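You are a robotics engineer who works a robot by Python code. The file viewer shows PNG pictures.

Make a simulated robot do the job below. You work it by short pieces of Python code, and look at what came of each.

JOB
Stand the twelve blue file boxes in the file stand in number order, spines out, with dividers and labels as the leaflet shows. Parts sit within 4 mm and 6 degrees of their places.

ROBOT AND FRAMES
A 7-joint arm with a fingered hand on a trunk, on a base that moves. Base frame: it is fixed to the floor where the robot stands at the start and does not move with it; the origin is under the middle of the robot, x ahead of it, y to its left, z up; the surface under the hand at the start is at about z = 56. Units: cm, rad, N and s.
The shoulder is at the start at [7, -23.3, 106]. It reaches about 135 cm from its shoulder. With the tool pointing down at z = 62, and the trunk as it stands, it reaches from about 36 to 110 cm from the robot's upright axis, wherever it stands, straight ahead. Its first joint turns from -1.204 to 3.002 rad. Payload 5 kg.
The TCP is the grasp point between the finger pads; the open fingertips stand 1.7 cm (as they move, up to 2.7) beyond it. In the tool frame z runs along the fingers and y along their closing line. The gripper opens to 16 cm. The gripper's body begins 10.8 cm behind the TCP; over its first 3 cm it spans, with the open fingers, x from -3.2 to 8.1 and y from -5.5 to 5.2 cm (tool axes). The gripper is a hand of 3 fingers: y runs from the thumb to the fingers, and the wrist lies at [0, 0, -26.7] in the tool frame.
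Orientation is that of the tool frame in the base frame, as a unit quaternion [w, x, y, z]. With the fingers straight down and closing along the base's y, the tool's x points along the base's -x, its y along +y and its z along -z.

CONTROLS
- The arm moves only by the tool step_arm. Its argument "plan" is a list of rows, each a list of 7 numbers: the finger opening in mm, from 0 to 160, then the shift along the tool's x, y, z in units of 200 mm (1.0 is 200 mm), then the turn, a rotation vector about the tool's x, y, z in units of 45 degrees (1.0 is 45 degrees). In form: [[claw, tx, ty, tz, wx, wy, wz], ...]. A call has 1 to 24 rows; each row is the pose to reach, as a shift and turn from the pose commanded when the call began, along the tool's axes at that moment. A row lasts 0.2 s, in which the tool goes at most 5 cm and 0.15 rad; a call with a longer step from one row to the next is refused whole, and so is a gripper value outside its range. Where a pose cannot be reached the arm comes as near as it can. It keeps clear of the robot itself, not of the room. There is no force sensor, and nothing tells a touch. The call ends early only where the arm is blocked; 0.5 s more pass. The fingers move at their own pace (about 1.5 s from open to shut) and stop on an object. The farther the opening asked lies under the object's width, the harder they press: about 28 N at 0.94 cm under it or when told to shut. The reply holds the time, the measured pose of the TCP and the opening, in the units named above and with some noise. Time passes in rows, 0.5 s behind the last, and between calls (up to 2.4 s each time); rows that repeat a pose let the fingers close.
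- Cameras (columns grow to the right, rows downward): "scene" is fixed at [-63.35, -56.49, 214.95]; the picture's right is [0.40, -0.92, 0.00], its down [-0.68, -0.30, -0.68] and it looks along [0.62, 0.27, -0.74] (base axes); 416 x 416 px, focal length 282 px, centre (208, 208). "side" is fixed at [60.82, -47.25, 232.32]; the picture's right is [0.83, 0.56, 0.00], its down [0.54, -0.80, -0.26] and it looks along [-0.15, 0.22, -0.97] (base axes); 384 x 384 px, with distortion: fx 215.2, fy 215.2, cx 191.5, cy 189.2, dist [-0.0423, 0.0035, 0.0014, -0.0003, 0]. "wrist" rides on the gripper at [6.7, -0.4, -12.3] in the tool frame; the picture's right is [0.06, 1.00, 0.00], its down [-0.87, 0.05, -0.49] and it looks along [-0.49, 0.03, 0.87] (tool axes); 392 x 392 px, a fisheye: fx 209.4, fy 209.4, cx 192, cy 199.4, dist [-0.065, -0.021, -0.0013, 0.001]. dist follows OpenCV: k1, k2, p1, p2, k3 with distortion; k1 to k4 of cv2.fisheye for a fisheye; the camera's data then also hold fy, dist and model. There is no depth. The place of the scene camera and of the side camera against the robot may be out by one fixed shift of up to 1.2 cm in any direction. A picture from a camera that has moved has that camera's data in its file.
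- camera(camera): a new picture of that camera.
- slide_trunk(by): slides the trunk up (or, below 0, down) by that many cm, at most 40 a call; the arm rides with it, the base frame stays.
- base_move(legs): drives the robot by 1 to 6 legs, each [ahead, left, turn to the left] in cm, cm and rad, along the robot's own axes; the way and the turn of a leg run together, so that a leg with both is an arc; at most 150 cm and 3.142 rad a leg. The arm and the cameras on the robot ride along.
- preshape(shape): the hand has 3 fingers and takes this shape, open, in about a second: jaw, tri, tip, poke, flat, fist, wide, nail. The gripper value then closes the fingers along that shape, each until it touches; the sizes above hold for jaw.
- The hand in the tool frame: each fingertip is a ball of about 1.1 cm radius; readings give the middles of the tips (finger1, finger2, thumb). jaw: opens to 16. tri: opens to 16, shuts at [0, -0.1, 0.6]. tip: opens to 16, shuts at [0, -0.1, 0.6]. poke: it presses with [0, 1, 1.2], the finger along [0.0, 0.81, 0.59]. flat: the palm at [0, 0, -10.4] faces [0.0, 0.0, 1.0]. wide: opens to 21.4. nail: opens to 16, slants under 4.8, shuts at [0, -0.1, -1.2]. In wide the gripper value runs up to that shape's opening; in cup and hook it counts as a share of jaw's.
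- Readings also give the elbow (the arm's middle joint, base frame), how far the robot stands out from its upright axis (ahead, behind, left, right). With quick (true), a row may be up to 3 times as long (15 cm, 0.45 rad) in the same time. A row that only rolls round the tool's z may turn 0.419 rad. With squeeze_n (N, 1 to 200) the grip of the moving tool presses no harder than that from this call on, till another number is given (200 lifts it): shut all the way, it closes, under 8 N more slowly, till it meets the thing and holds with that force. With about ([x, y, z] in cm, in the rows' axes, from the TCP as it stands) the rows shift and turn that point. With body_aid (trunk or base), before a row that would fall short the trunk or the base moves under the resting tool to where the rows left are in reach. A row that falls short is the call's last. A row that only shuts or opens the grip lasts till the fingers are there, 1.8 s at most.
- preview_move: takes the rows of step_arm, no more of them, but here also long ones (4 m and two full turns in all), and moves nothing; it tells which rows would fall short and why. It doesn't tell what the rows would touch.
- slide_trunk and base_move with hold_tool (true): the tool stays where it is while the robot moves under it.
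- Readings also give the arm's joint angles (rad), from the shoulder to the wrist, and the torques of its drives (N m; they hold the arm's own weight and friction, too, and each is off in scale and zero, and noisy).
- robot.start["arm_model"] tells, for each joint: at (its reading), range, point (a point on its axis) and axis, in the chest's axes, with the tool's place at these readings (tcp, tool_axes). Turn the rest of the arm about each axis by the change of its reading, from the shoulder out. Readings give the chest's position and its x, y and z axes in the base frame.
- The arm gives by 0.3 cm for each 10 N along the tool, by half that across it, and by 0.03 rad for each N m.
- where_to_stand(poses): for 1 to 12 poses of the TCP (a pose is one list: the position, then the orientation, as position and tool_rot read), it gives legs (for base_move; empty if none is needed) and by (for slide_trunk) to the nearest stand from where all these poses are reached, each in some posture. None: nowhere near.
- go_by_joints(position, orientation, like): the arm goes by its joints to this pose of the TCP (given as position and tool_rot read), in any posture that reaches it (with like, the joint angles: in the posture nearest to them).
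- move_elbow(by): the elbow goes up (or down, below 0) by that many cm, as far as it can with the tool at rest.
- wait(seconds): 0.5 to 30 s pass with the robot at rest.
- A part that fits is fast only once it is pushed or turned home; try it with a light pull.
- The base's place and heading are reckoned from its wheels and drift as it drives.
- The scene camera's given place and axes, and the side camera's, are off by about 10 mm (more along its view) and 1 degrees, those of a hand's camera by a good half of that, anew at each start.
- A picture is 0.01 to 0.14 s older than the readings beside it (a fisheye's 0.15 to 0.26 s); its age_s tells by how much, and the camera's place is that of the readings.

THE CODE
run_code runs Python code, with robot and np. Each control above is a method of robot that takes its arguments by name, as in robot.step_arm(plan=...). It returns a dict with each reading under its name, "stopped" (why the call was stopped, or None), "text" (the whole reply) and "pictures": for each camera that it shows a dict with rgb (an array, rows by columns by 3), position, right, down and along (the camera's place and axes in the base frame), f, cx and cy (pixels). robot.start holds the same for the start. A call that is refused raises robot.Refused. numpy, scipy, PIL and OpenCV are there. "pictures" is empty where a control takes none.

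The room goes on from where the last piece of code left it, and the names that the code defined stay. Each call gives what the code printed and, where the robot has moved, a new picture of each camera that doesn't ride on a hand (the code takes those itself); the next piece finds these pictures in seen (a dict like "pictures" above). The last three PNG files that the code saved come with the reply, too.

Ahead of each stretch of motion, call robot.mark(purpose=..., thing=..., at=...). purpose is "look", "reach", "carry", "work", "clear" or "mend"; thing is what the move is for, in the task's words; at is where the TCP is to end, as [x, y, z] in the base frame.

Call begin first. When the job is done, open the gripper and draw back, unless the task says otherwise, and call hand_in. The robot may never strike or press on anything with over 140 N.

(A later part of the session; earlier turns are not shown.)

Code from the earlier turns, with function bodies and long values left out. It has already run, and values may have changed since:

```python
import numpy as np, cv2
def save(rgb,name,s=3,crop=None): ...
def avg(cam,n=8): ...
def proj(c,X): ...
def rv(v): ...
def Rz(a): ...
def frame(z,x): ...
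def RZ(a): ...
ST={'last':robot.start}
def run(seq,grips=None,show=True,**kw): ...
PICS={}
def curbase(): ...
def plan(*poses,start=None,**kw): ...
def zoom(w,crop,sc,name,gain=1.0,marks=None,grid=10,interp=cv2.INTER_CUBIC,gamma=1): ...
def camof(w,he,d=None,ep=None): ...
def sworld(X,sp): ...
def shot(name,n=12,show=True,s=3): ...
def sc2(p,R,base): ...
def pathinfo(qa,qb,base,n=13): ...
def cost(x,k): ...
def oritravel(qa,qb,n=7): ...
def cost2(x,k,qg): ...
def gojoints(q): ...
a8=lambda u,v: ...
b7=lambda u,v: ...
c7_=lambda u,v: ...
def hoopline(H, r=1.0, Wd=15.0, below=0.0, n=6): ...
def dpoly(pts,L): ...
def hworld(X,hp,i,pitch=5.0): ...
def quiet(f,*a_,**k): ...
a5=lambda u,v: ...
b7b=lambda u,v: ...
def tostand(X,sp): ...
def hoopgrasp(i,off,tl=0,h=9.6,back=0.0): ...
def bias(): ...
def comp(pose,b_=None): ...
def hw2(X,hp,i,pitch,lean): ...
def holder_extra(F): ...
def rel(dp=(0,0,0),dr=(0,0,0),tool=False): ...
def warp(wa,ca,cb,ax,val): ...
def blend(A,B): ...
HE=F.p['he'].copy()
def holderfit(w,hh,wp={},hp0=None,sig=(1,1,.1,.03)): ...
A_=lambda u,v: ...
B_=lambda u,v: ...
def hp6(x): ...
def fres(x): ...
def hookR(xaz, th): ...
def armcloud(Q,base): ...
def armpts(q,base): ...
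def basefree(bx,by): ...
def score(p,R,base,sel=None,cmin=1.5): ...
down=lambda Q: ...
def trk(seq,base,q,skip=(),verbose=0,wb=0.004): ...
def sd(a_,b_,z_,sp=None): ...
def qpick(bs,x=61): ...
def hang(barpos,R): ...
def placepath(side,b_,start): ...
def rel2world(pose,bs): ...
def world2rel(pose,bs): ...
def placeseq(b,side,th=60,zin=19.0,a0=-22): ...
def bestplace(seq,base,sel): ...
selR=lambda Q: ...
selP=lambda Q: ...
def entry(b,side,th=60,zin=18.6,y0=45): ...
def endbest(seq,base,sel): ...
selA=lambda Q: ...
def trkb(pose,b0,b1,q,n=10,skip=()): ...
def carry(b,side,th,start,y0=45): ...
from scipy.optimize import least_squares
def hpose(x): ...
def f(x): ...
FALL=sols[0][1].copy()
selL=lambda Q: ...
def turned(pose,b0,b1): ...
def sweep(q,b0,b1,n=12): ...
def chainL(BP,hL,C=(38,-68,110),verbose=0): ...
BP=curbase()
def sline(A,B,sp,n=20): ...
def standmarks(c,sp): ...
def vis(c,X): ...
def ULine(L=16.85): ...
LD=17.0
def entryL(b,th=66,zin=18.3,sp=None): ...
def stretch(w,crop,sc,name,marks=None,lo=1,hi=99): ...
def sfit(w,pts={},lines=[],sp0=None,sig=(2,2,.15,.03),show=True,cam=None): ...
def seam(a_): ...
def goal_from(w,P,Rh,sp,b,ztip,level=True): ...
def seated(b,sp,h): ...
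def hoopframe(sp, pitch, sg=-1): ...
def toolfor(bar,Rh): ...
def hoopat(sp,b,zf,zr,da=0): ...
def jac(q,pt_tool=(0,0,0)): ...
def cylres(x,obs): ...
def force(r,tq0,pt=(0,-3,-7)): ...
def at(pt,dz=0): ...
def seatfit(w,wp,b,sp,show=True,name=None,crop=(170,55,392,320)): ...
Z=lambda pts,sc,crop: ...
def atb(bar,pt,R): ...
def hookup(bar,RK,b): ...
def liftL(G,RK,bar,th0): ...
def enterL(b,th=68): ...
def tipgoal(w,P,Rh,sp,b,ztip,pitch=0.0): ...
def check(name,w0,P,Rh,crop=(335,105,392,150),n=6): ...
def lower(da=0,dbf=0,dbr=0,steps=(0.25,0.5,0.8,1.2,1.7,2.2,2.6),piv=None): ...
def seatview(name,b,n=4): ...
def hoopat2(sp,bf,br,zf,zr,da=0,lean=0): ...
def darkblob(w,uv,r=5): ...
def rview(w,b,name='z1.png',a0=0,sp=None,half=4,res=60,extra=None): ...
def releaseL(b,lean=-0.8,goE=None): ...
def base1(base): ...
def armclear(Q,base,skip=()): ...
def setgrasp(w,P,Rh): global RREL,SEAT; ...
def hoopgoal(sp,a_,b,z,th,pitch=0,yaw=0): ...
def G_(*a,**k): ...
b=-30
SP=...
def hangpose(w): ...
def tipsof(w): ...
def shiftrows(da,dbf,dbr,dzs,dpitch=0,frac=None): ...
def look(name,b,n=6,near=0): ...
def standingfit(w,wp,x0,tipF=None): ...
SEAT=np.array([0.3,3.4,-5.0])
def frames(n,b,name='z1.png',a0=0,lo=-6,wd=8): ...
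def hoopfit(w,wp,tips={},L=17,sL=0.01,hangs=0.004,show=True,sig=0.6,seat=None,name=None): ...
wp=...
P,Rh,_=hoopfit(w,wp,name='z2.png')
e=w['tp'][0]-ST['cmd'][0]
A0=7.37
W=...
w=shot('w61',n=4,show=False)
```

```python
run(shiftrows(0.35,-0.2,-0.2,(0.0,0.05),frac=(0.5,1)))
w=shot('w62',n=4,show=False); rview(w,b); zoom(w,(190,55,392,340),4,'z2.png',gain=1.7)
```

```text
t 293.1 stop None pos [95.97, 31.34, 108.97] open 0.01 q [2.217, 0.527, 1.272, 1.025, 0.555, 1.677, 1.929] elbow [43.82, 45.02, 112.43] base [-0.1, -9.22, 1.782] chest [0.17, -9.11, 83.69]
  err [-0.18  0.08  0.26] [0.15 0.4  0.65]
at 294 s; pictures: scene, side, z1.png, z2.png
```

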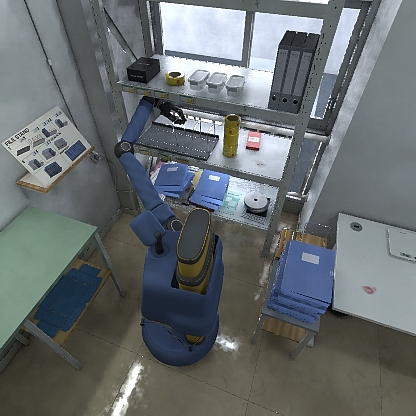

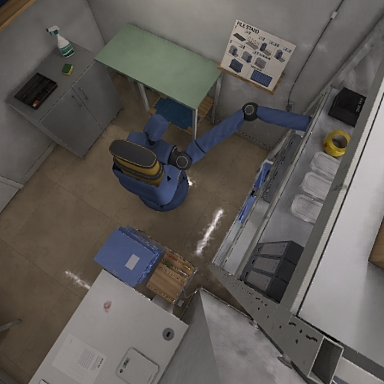

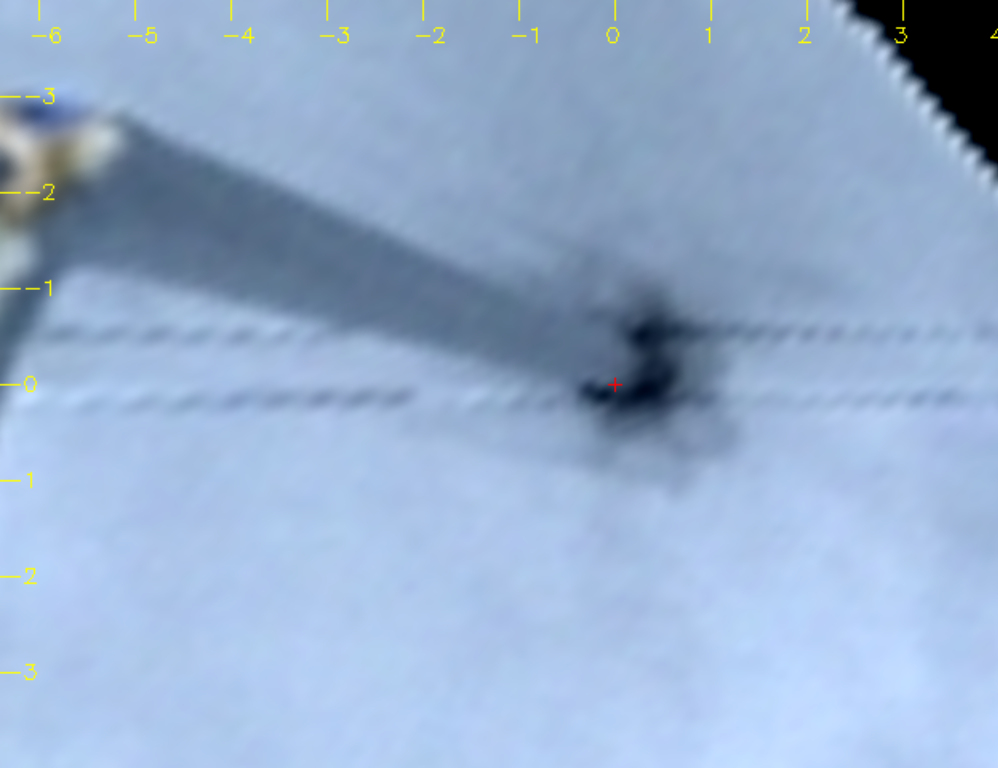

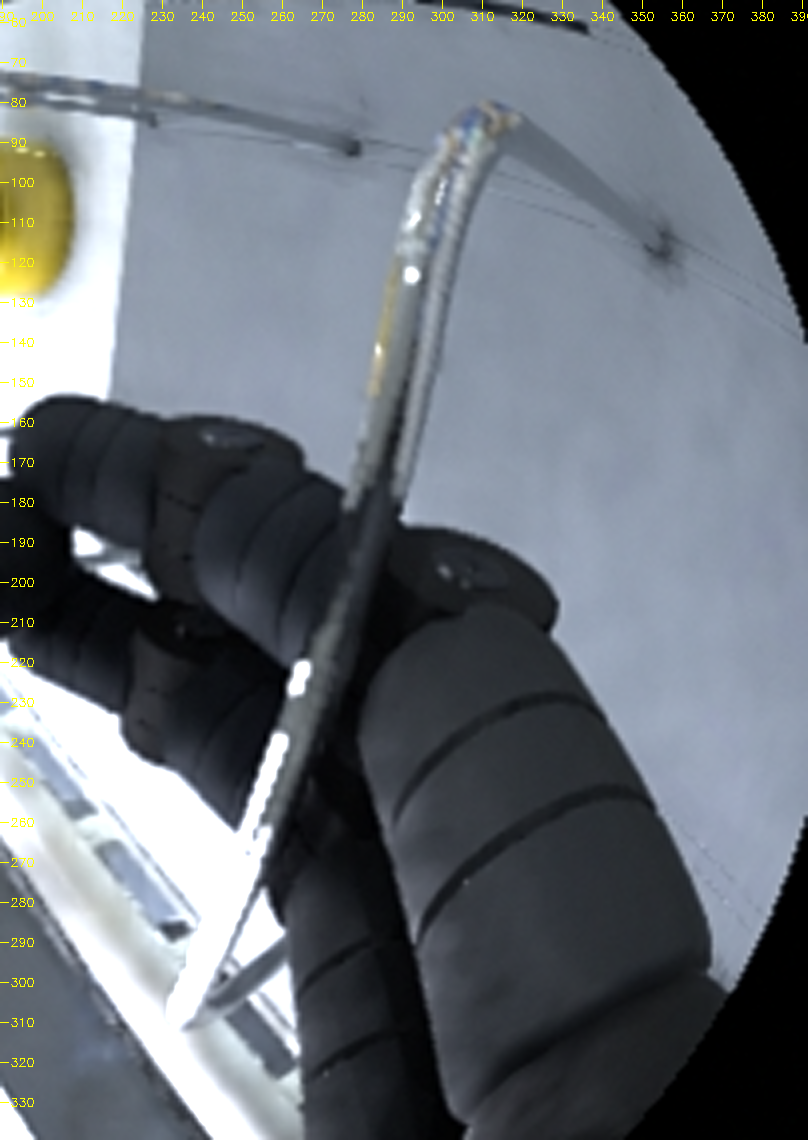

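```python
run(shiftrows(0,-3.35,-3.35,(0.05,0.1,0.1,0.1,0.1,0.15,0.3),frac=(0.15,0.35,0.55,0.72,0.86,0.96,1)))
w=shot('w63',n=3,show=False); rview(w,b); P,Rh=hangpose(w); c=camof(w,HE); print(tostand(P,SP))
zoom(w,(190,55,392,340),4,'z2.png',gain=1.7,marks=[(proj(c,ULine(LD)@Rh.T+P),(0,255,0),1)])
```

```text
t 298.2 stop None pos [96.19, 27.98, 108.62] open 0.01 q [2.197, 0.524, 1.223, 1.094, 0.572, 1.602, 1.902] elbow [43.77, 44.99, 112.05] base [-0.1, -9.22, 1.782] chest [0.17, -9.11, 83.69]
  err [-0.2   0.06  0.21] [0.16 0.25 0.61]
[[  7.73 -30.21  16.22]]
at 299 s; pictures: scene, side, z1.png, z2.png
```

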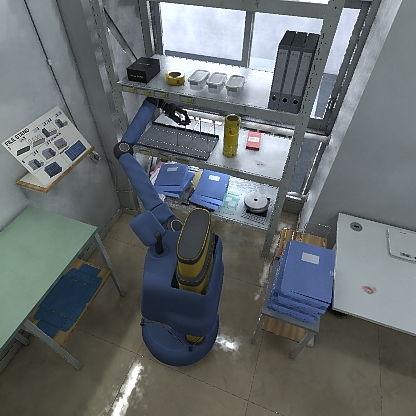

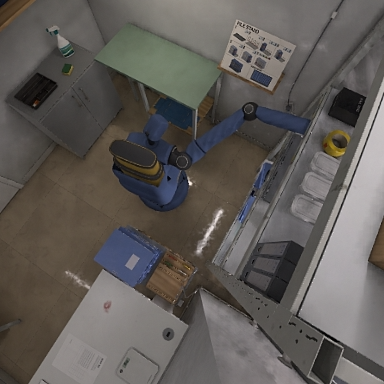

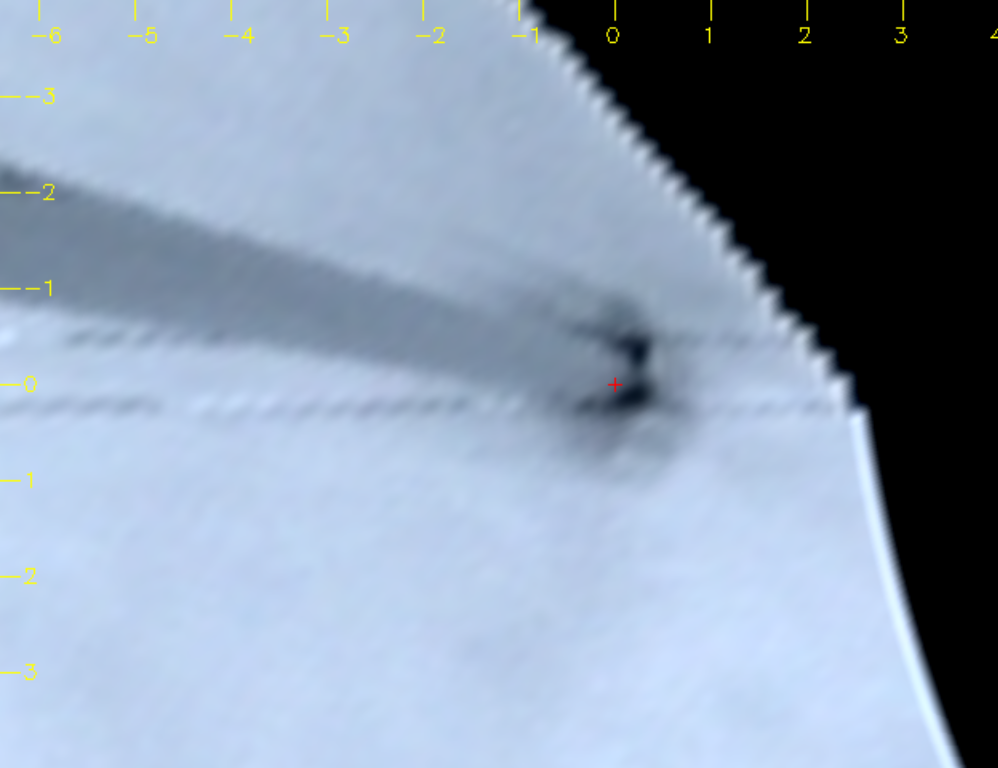

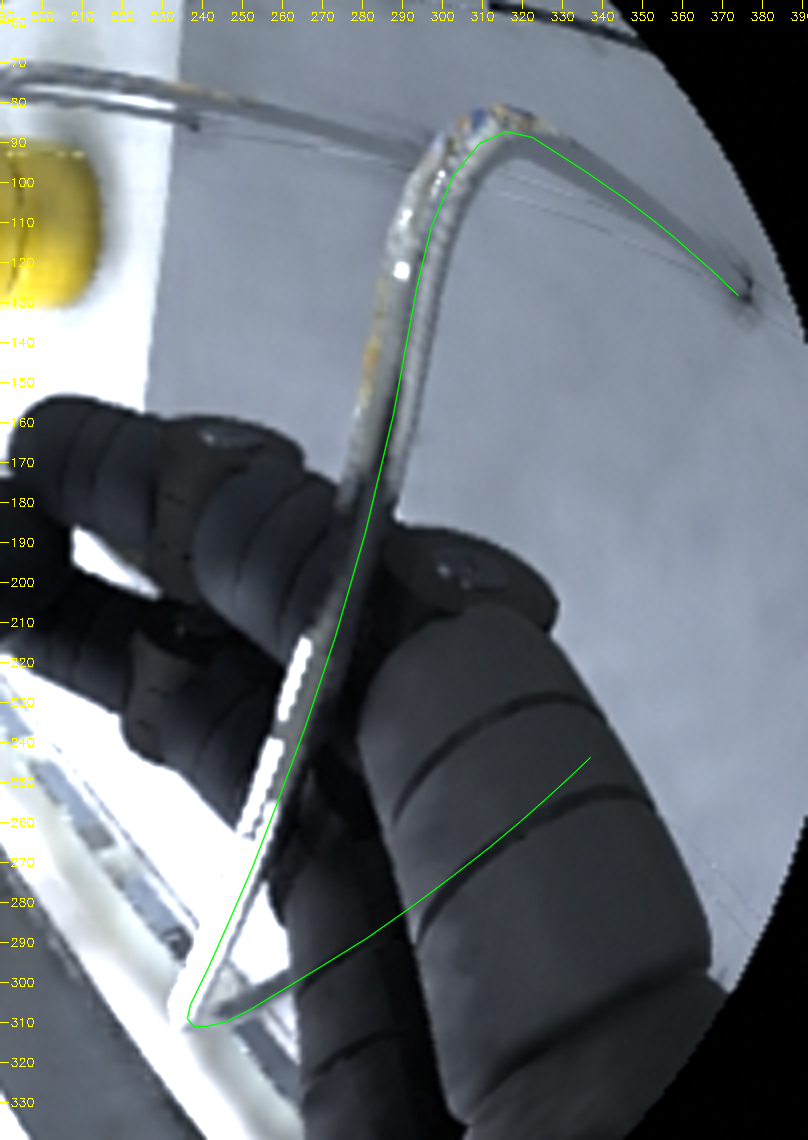

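```python
robot.mark(purpose='carry',thing='divider',at=[float(x) for x in ST['cmd'][0]-[0,0,1.2]])
pre=shiftrows(-0.15,-0.55,-0.55,(0.35,0.7,1.2),frac=(0.2,0.8,1)); run(pre,0,show=False)
w=seatview('w64',b,n=2)
R0=ST['cmd'][1]; E=hang(sd(-25,-42,18.6,SP),hookR(183.9,66)); E=(sd(-25,-44,19,SP),E[1])
robot.mark(purpose='clear',thing='divider',at=[float(x) for x in E[0]])
barL=sworld([7.5,-30.9,15.45],SP)-e
o0=atb(barL,(1.0,-4.2),R0); o1=atb(barL,(0.2,-2.2),R0); o2=atb(barL,(0,0.8),R0); o3=atb(barL,(0,4.3),R0)
seq=[o0,o1]+plan(o2,o3,start=o1,v=2.6,ease=(True,False))+plan((o3[0]+RZ(SP[3])@[-9,1,0.5],R0),(sd(-13,-31,18.5,SP),E[1]),E,start=o3,ease=(False,True))
o=trk(seq,curbase(),ST['last']['joint angles'],verbose=3); print(o['m'],o['cl'],o['q'],sweep(o['q'],curbase(),BP))
assert o['cl'][0]>1 and o['m']>0.05
run(seq,32)
```

```text
0 [ 96.  29. 106.] [2.17 0.54 1.27 1.09 0.54 1.61 1.92] m 0.40 E [ 44.  46. 111.] 6.5 beam
3 [ 96.  35. 108.] [2.21 0.55 1.35 0.94 0.46 1.75 1.91] m 0.25 E [ 45.  45. 112.] 3.8 postL
6 [ 87.  37. 110.] [2.16 0.38 1.35 1.13 0.46 1.74 1.89] m 0.27 E [ 36.  48. 113.] 0.9 postL
9 [ 75.  31. 111.] [2.03 0.19 1.19 1.48 0.58 1.6  1.83] m 0.41 E [ 24.  52. 109.] 5.4 beam
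12 [ 66.  22. 111.] [1.86 0.12 0.94 1.79 0.66 1.4  1.62] m 0.52 E [ 19.  56. 102.] 6.6 leaf
14 [ 64.  18. 111.] [1.8  0.14 0.85 1.89 0.66 1.33 1.52] m 0.54 E [20. 56. 99.] 6.1 leaf
0.2 (0.9, 'postL', 6) [1.8  0.14 0.85 1.89 0.66 1.33 1.52] (4.5, 'beam')
Traceback (most recent call last):
  File "code157", line 10, in <module>
    assert o['cl'][0]>1 and o['m']>0.05
           ^^^^^^^^^^^^^^^^^^^^^^^^^^^^
AssertionError
at 302 s; pictures: scene, side, z2.png
```

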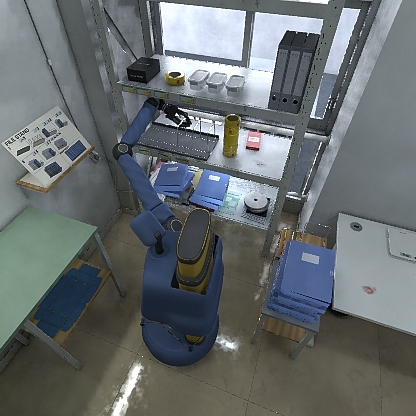

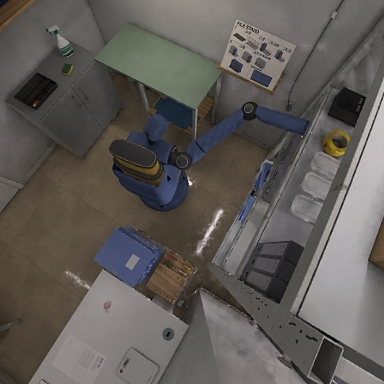

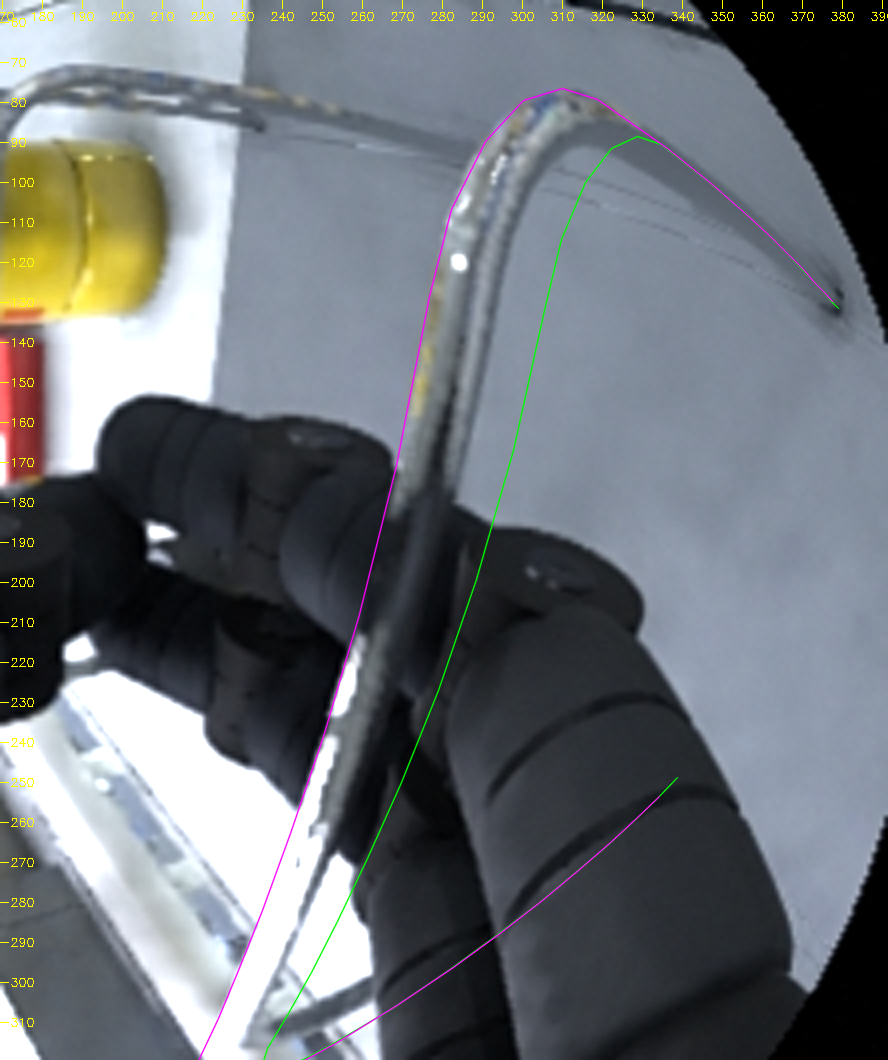

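```python
w=PICS['w64']
seatfit(w,Z([(800,272),(720,200),(640,140),(570,115),(520,140),(487,200),(465,290),(447,400),(425,505),(385,630),(345,750),(305,870),(265,975),(245,1035),(300,1018),(365,990)],4,(170,55)),b,SP)
o3=atb(barL,(0,2.3),R0); Ry=Rz(0.12)@R0
seq=[o0,o1]+plan(o2,o3,start=o1,v=2.2,ease=(True,False))+plan((o3[0]+RZ(SP[3])@[-6,0,0.2],Rz(0.05)@R0),(o3[0]+RZ(SP[3])@[-13,-0.3,1],Ry),(sd(-15,-34,18,SP),Ry),E,start=o3,ease=(False,True))
o=trk(seq,curbase(),ST['last']['joint angles'],verbose=2); print(o['m'],o['cl'],o['q'],sweep(o['q'],curbase(),BP))
assert o['cl'][0]>1.5 and o['m']>0.05
run(seq,32)
```

```text
height 15.48+-0.04 lean(+left) -3.0+-0.3 deg pitch -0.3 da -0.02 db -0.03 yaw 0.3 rms 1.14
0 [ 96.  29. 106.] [2.17 0.54 1.27 1.09 0.54 1.61 1.92] m 0.40 E [ 44.  46. 111.] 6.5 beam
2 [ 96.  32. 107.] [2.19 0.54 1.32 1.02 0.51 1.69 1.93] m 0.32 E [ 44.  45. 112.] 6.2 beam
4 [ 96.  35. 108.] [2.21 0.55 1.35 0.94 0.48 1.76 1.93] m 0.25 E [ 45.  45. 112.] 3.7 postL
6 [ 87.  34. 109.] [2.12 0.35 1.28 1.24 0.57 1.58 1.89] m 0.43 E [ 34.  49. 112.] 3.4 beam
8 [ 79.  32. 110.] [2.04 0.2  1.18 1.46 0.64 1.47 1.84] m 0.54 E [ 25.  52. 110.] 5.3 beam
10 [ 72.  27. 110.] [1.95 0.12 1.05 1.66 0.69 1.38 1.74] m 0.52 E [ 20.  54. 106.] 8.2 leaf
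12 [ 66.  21. 111.] [1.85 0.11 0.91 1.82 0.7  1.34 1.61] m 0.52 E [ 19.  56. 101.] 6.4 leaf
14 [ 64.  18. 111.] [1.79 0.15 0.84 1.88 0.7  1.33 1.54] m 0.55 E [20. 57. 99.] 6.2 leaf
0.25 (3.4, 'beam', 6) [1.79 0.15 0.84 1.88 0.7  1.33 1.54] (4.5, 'beam')
t 307.6 stop None pos [64.19, 17.28, 111.34] open 3.1 q [1.778, 0.176, 0.77, 1.883, 0.803, 1.3, 1.564] elbow [21.9, 56.44, 97.71] base [-0.1, -9.22, 1.782] chest [-0.01, -9.03, 83.53]
  err [ 0.22 -0.29  0.26] [0.27 0.18 0.78]
at 308 s; pictures: scene, side
```

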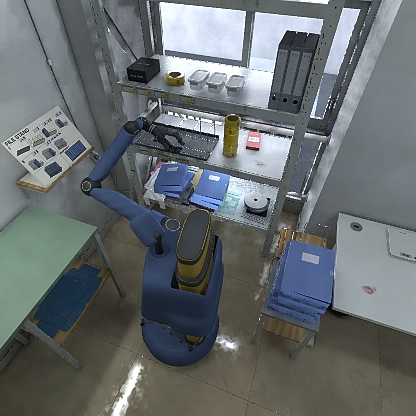

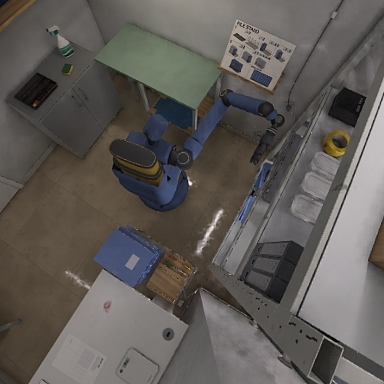

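```python
zoom(PICS['w4'],(0,0,392,392),3,'z1.png',gain=1.3,grid=20); zoom(PICS['w5'],(0,0,392,392),3,'z2.png',gain=1.3,grid=20)
for n in ('w4','w5'): print(PICS[n]['position'],PICS[n]['along'])
HP3=np.array([50.13,-71.26,59.75,-1.51]); FH=(hpose(FALL)-HP3[:3])@RZ(HP3[3])
w=PICS['w44']; c=camof(w,HE); hp44=np.array([50.47,-71.22,59.71,-1.51])
zoom(w,(300,50,392,200),7,'z3.png',gain=1.5,marks=[(proj(c,FH@RZ(hp44[3]).T+hp44[:3]),(0,255,0),1)])
```

```text
[ 57.73  45.58 114.93] [ 0.88  0.23 -0.41]
[ 65.68  21.82 113.47] [ 0.89  0.09 -0.45]
at 308 s; pictures: z1.png, z2.png, z3.png
```

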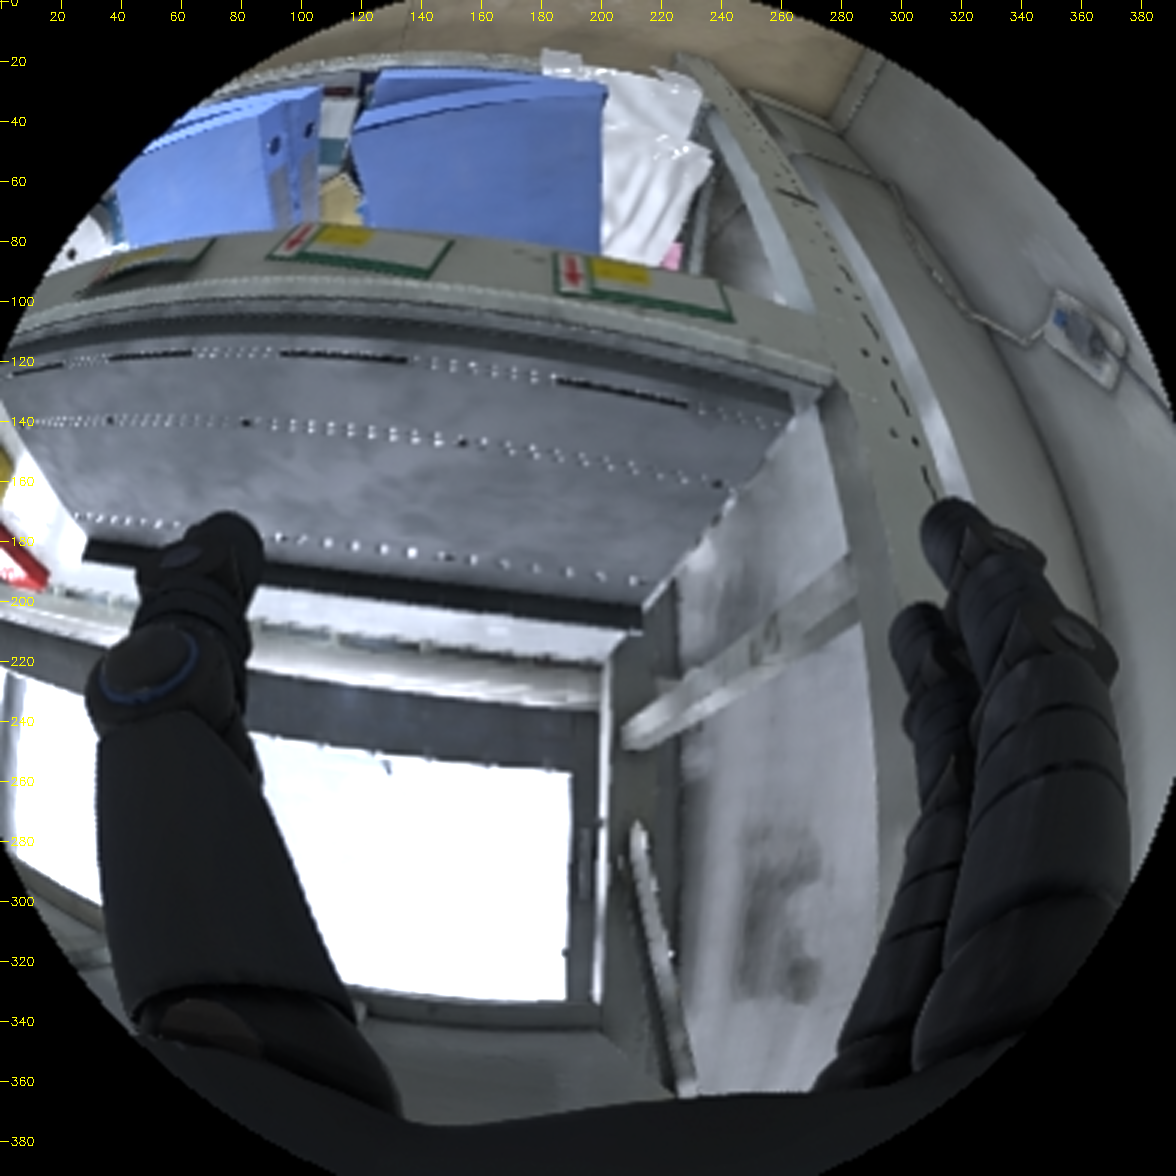

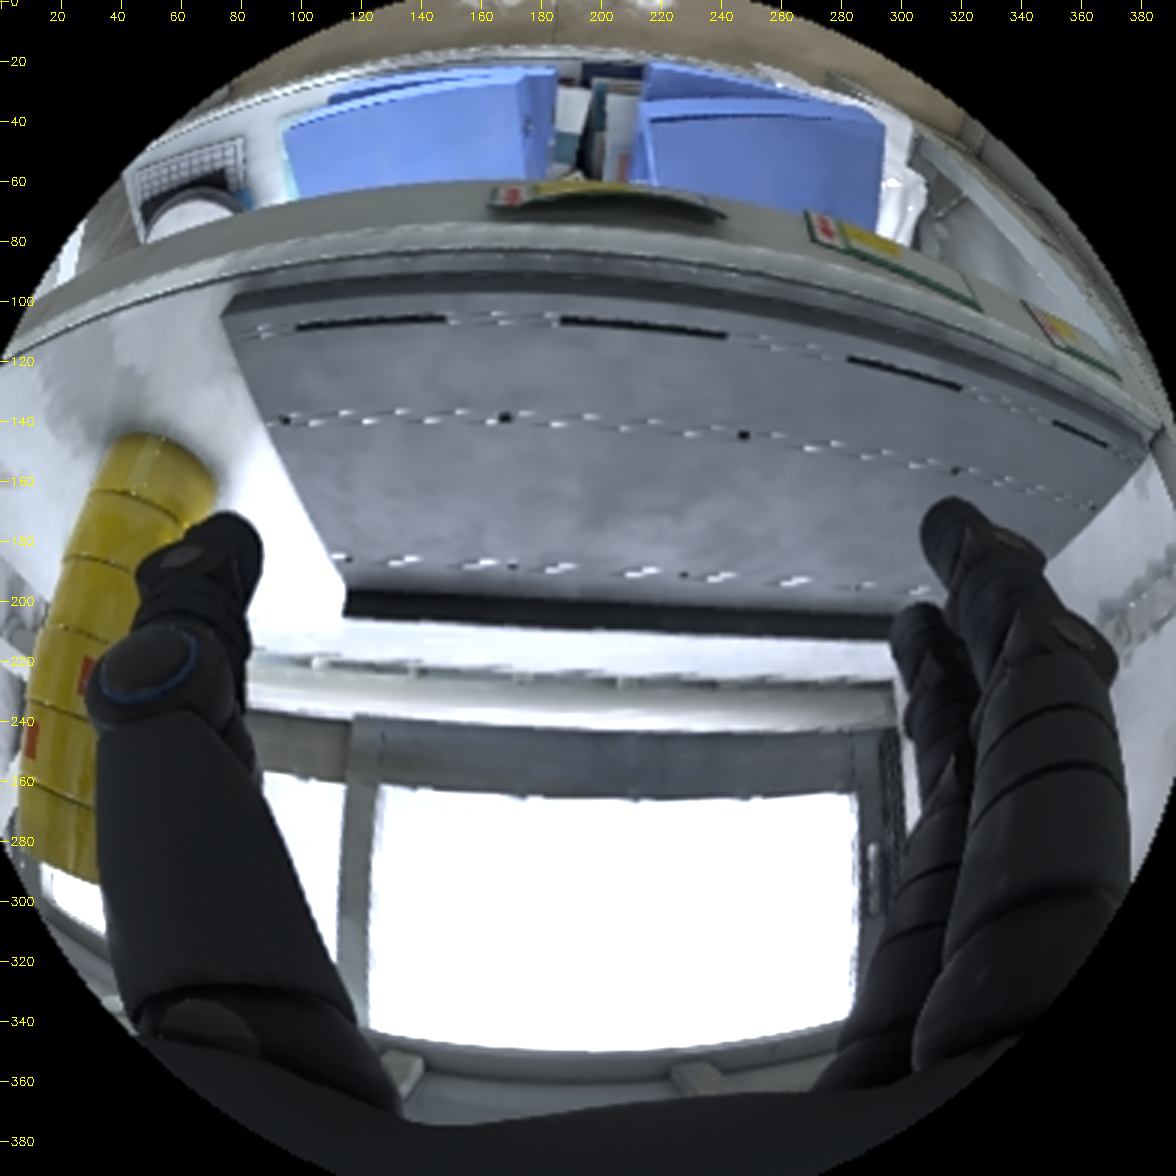

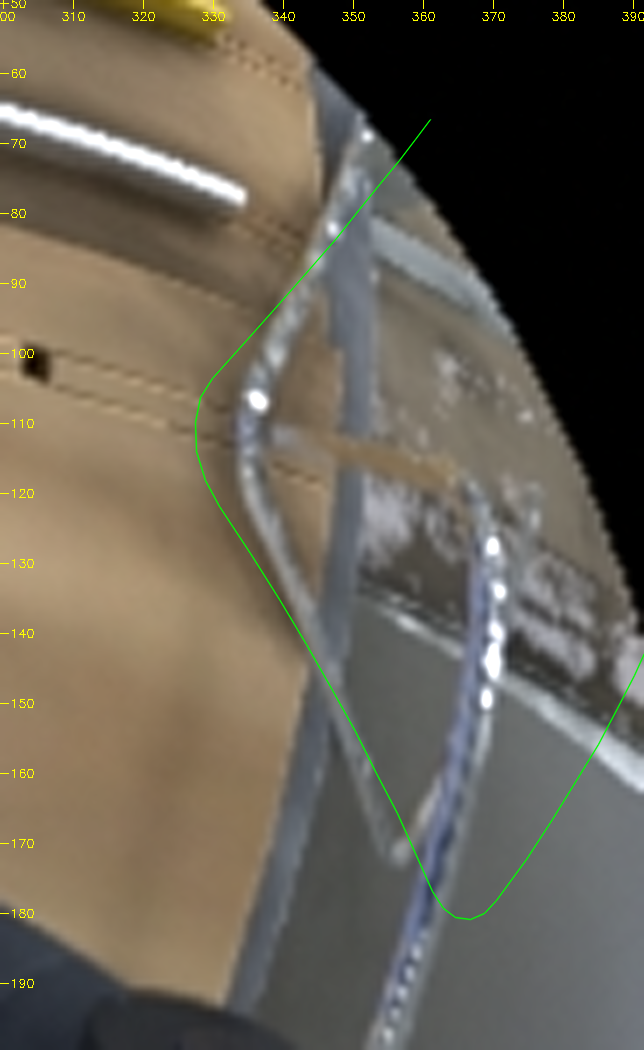

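```python
import time
sc_=avg('scene',12); sd_=avg('side',12)
save(sc_['rgb'],'a.png',3); save(sd_['rgb'],'b.png',3)
for k in ['w26','w27','w28','w29','w44']:
    w=PICS[k]; print(k,w['epoch'],w['tp'][0].round(1),w['read']['robot x, y, heading'],w['read']['time_s'])
save(PICS['w44']['rgb'],'c.png',3)
```

```text
w26 3 [ 62.1 -67.   85.9] [-22.59, 4.45, 0.598] 78.8
w27 4 [ 63.2 -77.3  81.7] [-0.41, -9.55, 0.46] 98.4
w28 4 [ 60.4 -78.4  72.6] [-0.41, -9.55, 0.46] 101.2
w29 4 [ 60.6 -78.4  80.5] [-0.41, -9.55, 0.46] 103.4
w44 6 [ 58.5 -78.7  80.1] [-0.5, -9.35, 0.453] 196.8
at 308 s; pictures: a.png, b.png, c.png
```

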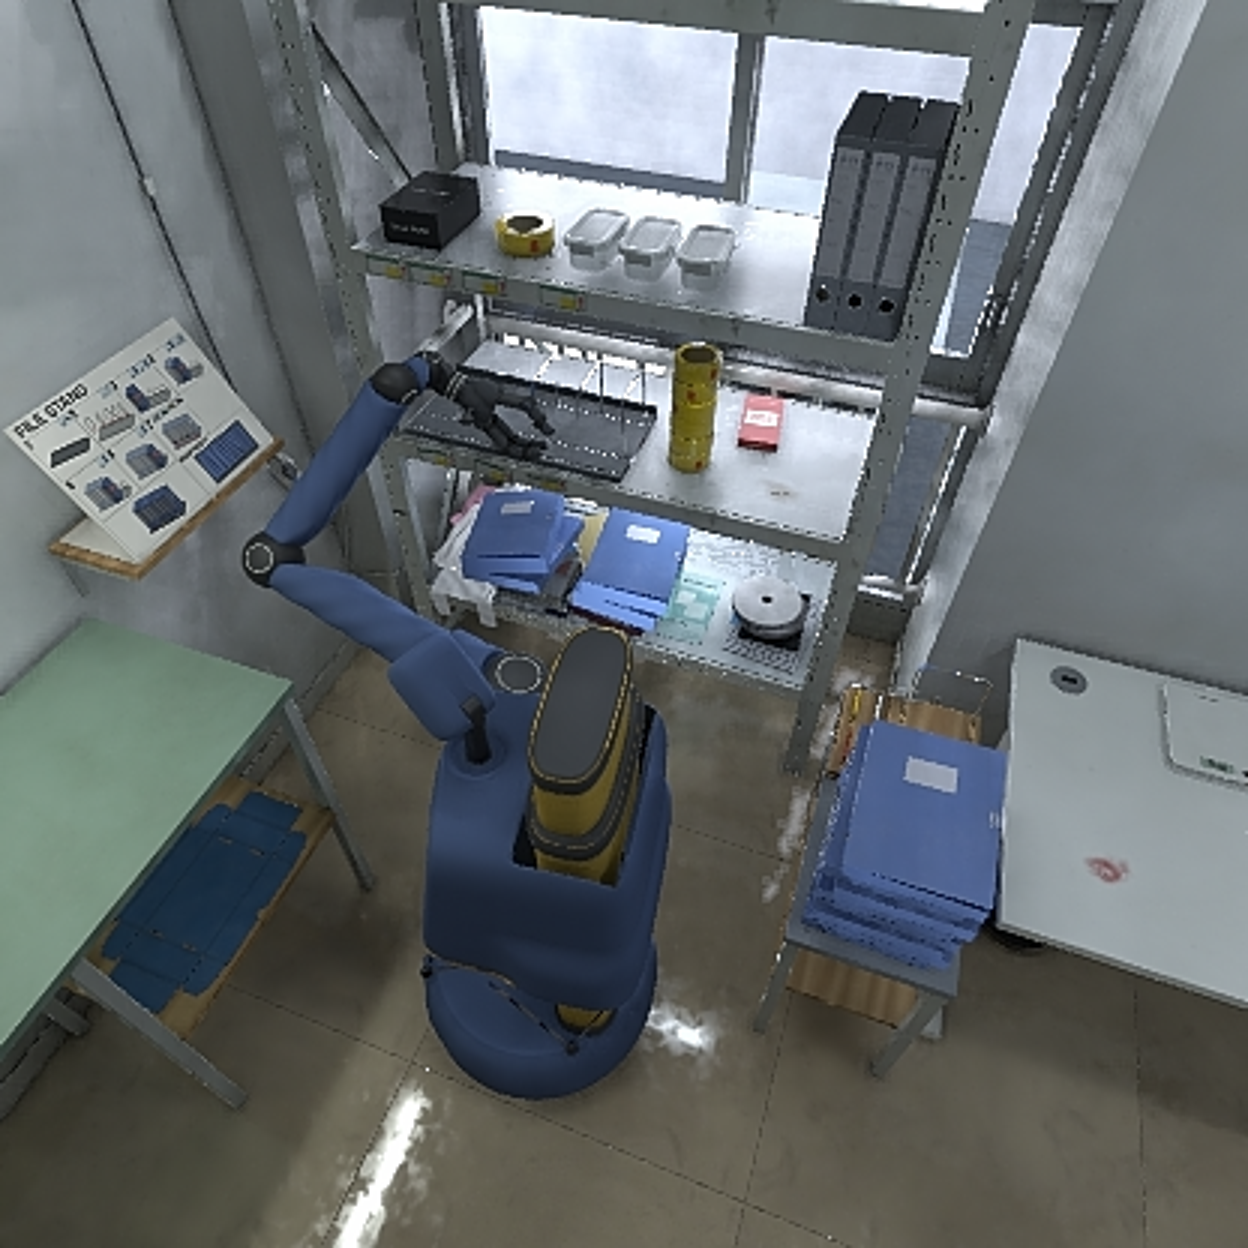

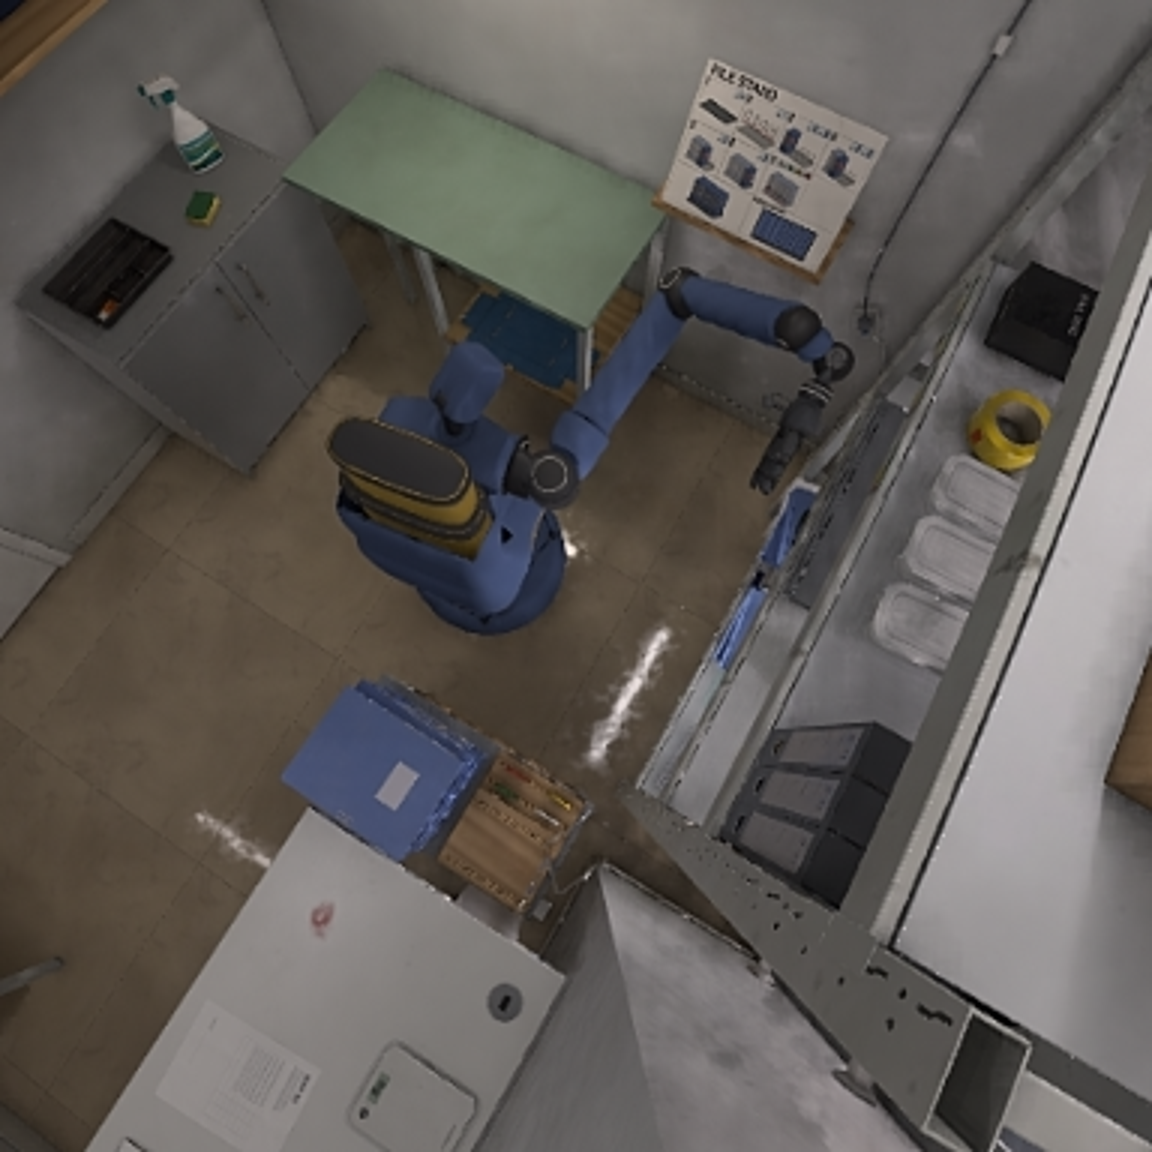

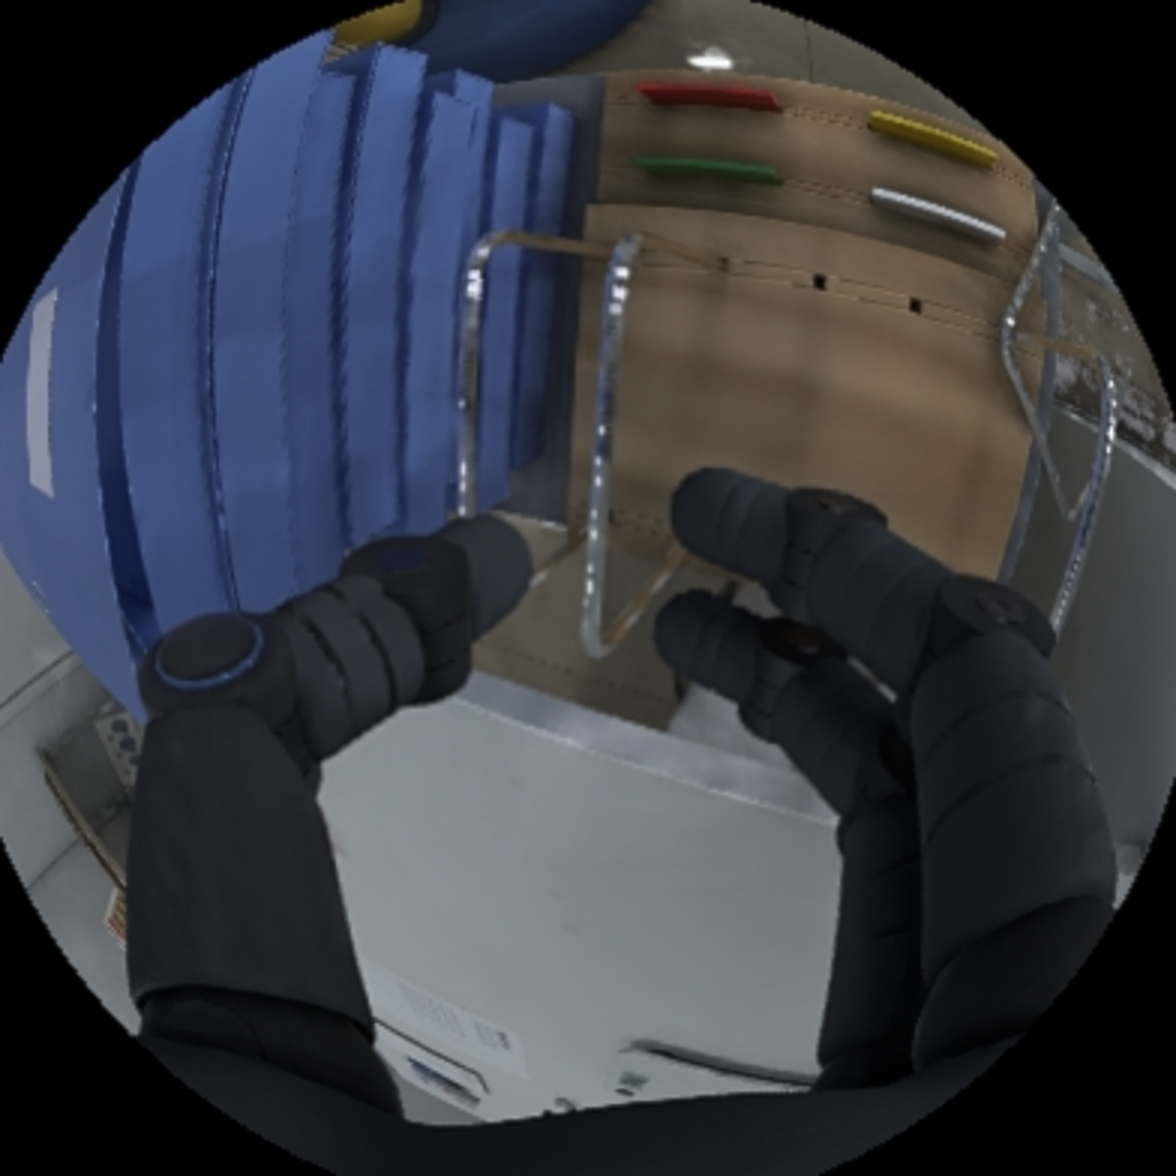

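```python
for k,w in PICS.items():
    if 'tp' in w and w['tp'][0][1]<-40: print(k,w['epoch'],w['tp'][0].round(1),w['tp'][1][:,2].round(2),w['read']['time_s'])
zoom(PICS['w26'],(0,0,392,392),3,'a.png',gain=1.4,grid=20)
zoom(PICS['w27'],(0,0,392,392),3,'b.png',gain=1.4,grid=20)
zoom(PICS['w28'],(0,0,392,392),3,'c.png',gain=1.4,grid=20)
```

```text
Traceback (most recent call last):
  File "code165", line 2, in <module>
    if 'tp' in w and w['tp'][0][1]<-40: print(k,w['epoch'],w['tp'][0].round(1),w['tp'][1][:,2].round(2),w['read']['time_s'])
                                                                                                        ~^^^^^^^^
KeyError: 'read'
at 308 s; pictures: none, as the robot has not moved
```

```python
for k,w in PICS.items():
    if 'tp' in w and w['tp'][0][1]<-40: print(k,w.get('epoch'),w['tp'][0].round(1),w['tp'][1][:,2].round(2),w.get('read',{}).get('time_s'))
zoom(PICS['w26'],(0,0,392,392),3,'a.png',gain=1.4,grid=20)
zoom(PICS['w27'],(0,0,392,392),3,'b.png',gain=1.4,grid=20)
zoom(PICS['w28'],(0,0,392,392),3,'c.png',gain=1.4,grid=20)
```

```text
w0 0 [ 46.7 -65.2 120.3] [-0.  0. -1.] None
w7 2 [ 46.8 -46.4  88.2] [ 0.02 -0.62 -0.79] 24.5
w8 2 [ 58.1 -47.   88.2] [ 0.1  -0.91 -0.4 ] 43.2
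w9 3 [ 67.7 -64.8  71.8] [ 0.37 -0.86 -0.35] 48.5
w10 3 [ 64.8 -69.5  69.4] [ 0.02 -1.   -0.  ] 50.7
w11 3 [ 64.9 -70.5  69.4] [ 0.02 -1.    0.  ] 52.7
w12 3 [ 64.8 -69.6  69.5] [ 0.02 -1.   -0.  ] 54.5
w13 3 [ 65.  -69.4  69.5] [ 0.02 -1.   -0.  ] 56.1
w14 3 [ 65.  -69.7  69.4] [ 0.02 -1.   -0.  ] 58.2
w15 3 [ 65.  -69.7  69.4] [ 0.02 -1.   -0.  ] 60.0
w16 3 [ 64.9 -69.8  70.5] [ 0.02 -1.   -0.  ] 60.9
w17 3 [ 65.  -65.2  70.7] [ 0.02 -1.   -0.  ] 66.9
tmp 3 [ 65.1 -70.6  69.2] [ 0.04 -1.   -0.01] 68.4
w18 3 [ 65.1 -70.7  69.2] [ 0.03 -1.   -0.01] 69.5
w19 3 [ 65.1 -70.6  70.4] [ 0.04 -1.   -0.01] 70.3
w20 3 [ 65.1 -70.6  74. ] [ 0.03 -1.   -0.  ] 71.6
w21 3 [ 65.2 -70.6  74. ] [ 0.04 -1.   -0.  ] 72.1
w22 3 [ 65.2 -70.8  76.4] [ 0.04 -1.   -0.  ] 73.2
w23 3 [ 65.2 -70.8  76.4] [ 0.04 -1.   -0.  ] 73.2
w24 3 [ 63.6 -64.7  74.8] [ 0.04 -1.   -0.  ] 75.8
w25 3 [ 63.6 -64.7  74.8] [ 0.04 -1.   -0.  ] 75.8
w26 3 [ 62.1 -67.   85.9] [ 0.03 -0.57 -0.82] 78.8
w27 4 [ 63.2 -77.3  81.7] [-0.34 -0.02 -0.94] 98.4
w28 4 [ 60.4 -78.4  72.6] [-0.35 -0.01 -0.94] 101.2
w29 4 [ 60.6 -78.4  80.5] [-0.35 -0.01 -0.94] 103.4
w30 4 [ 40.9 -66.8 111. ] [-0.88 -0.26 -0.41] 106.9
w44 6 [ 58.5 -78.7  80.1] [-0.43 -0.03 -0.9 ] 196.8
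w45 6 [ 38.2 -67.6 111.7] [-0.88 -0.25 -0.41] 203.3
w52 8 [ 54.9 -78.6  80. ] [-0.53 -0.03 -0.85] 235.0
w53 8 [ 42.8 -65.  112. ] [-0.86 -0.31 -0.41] 241.1
at 308 s; pictures: a.png, b.png, c.png
```

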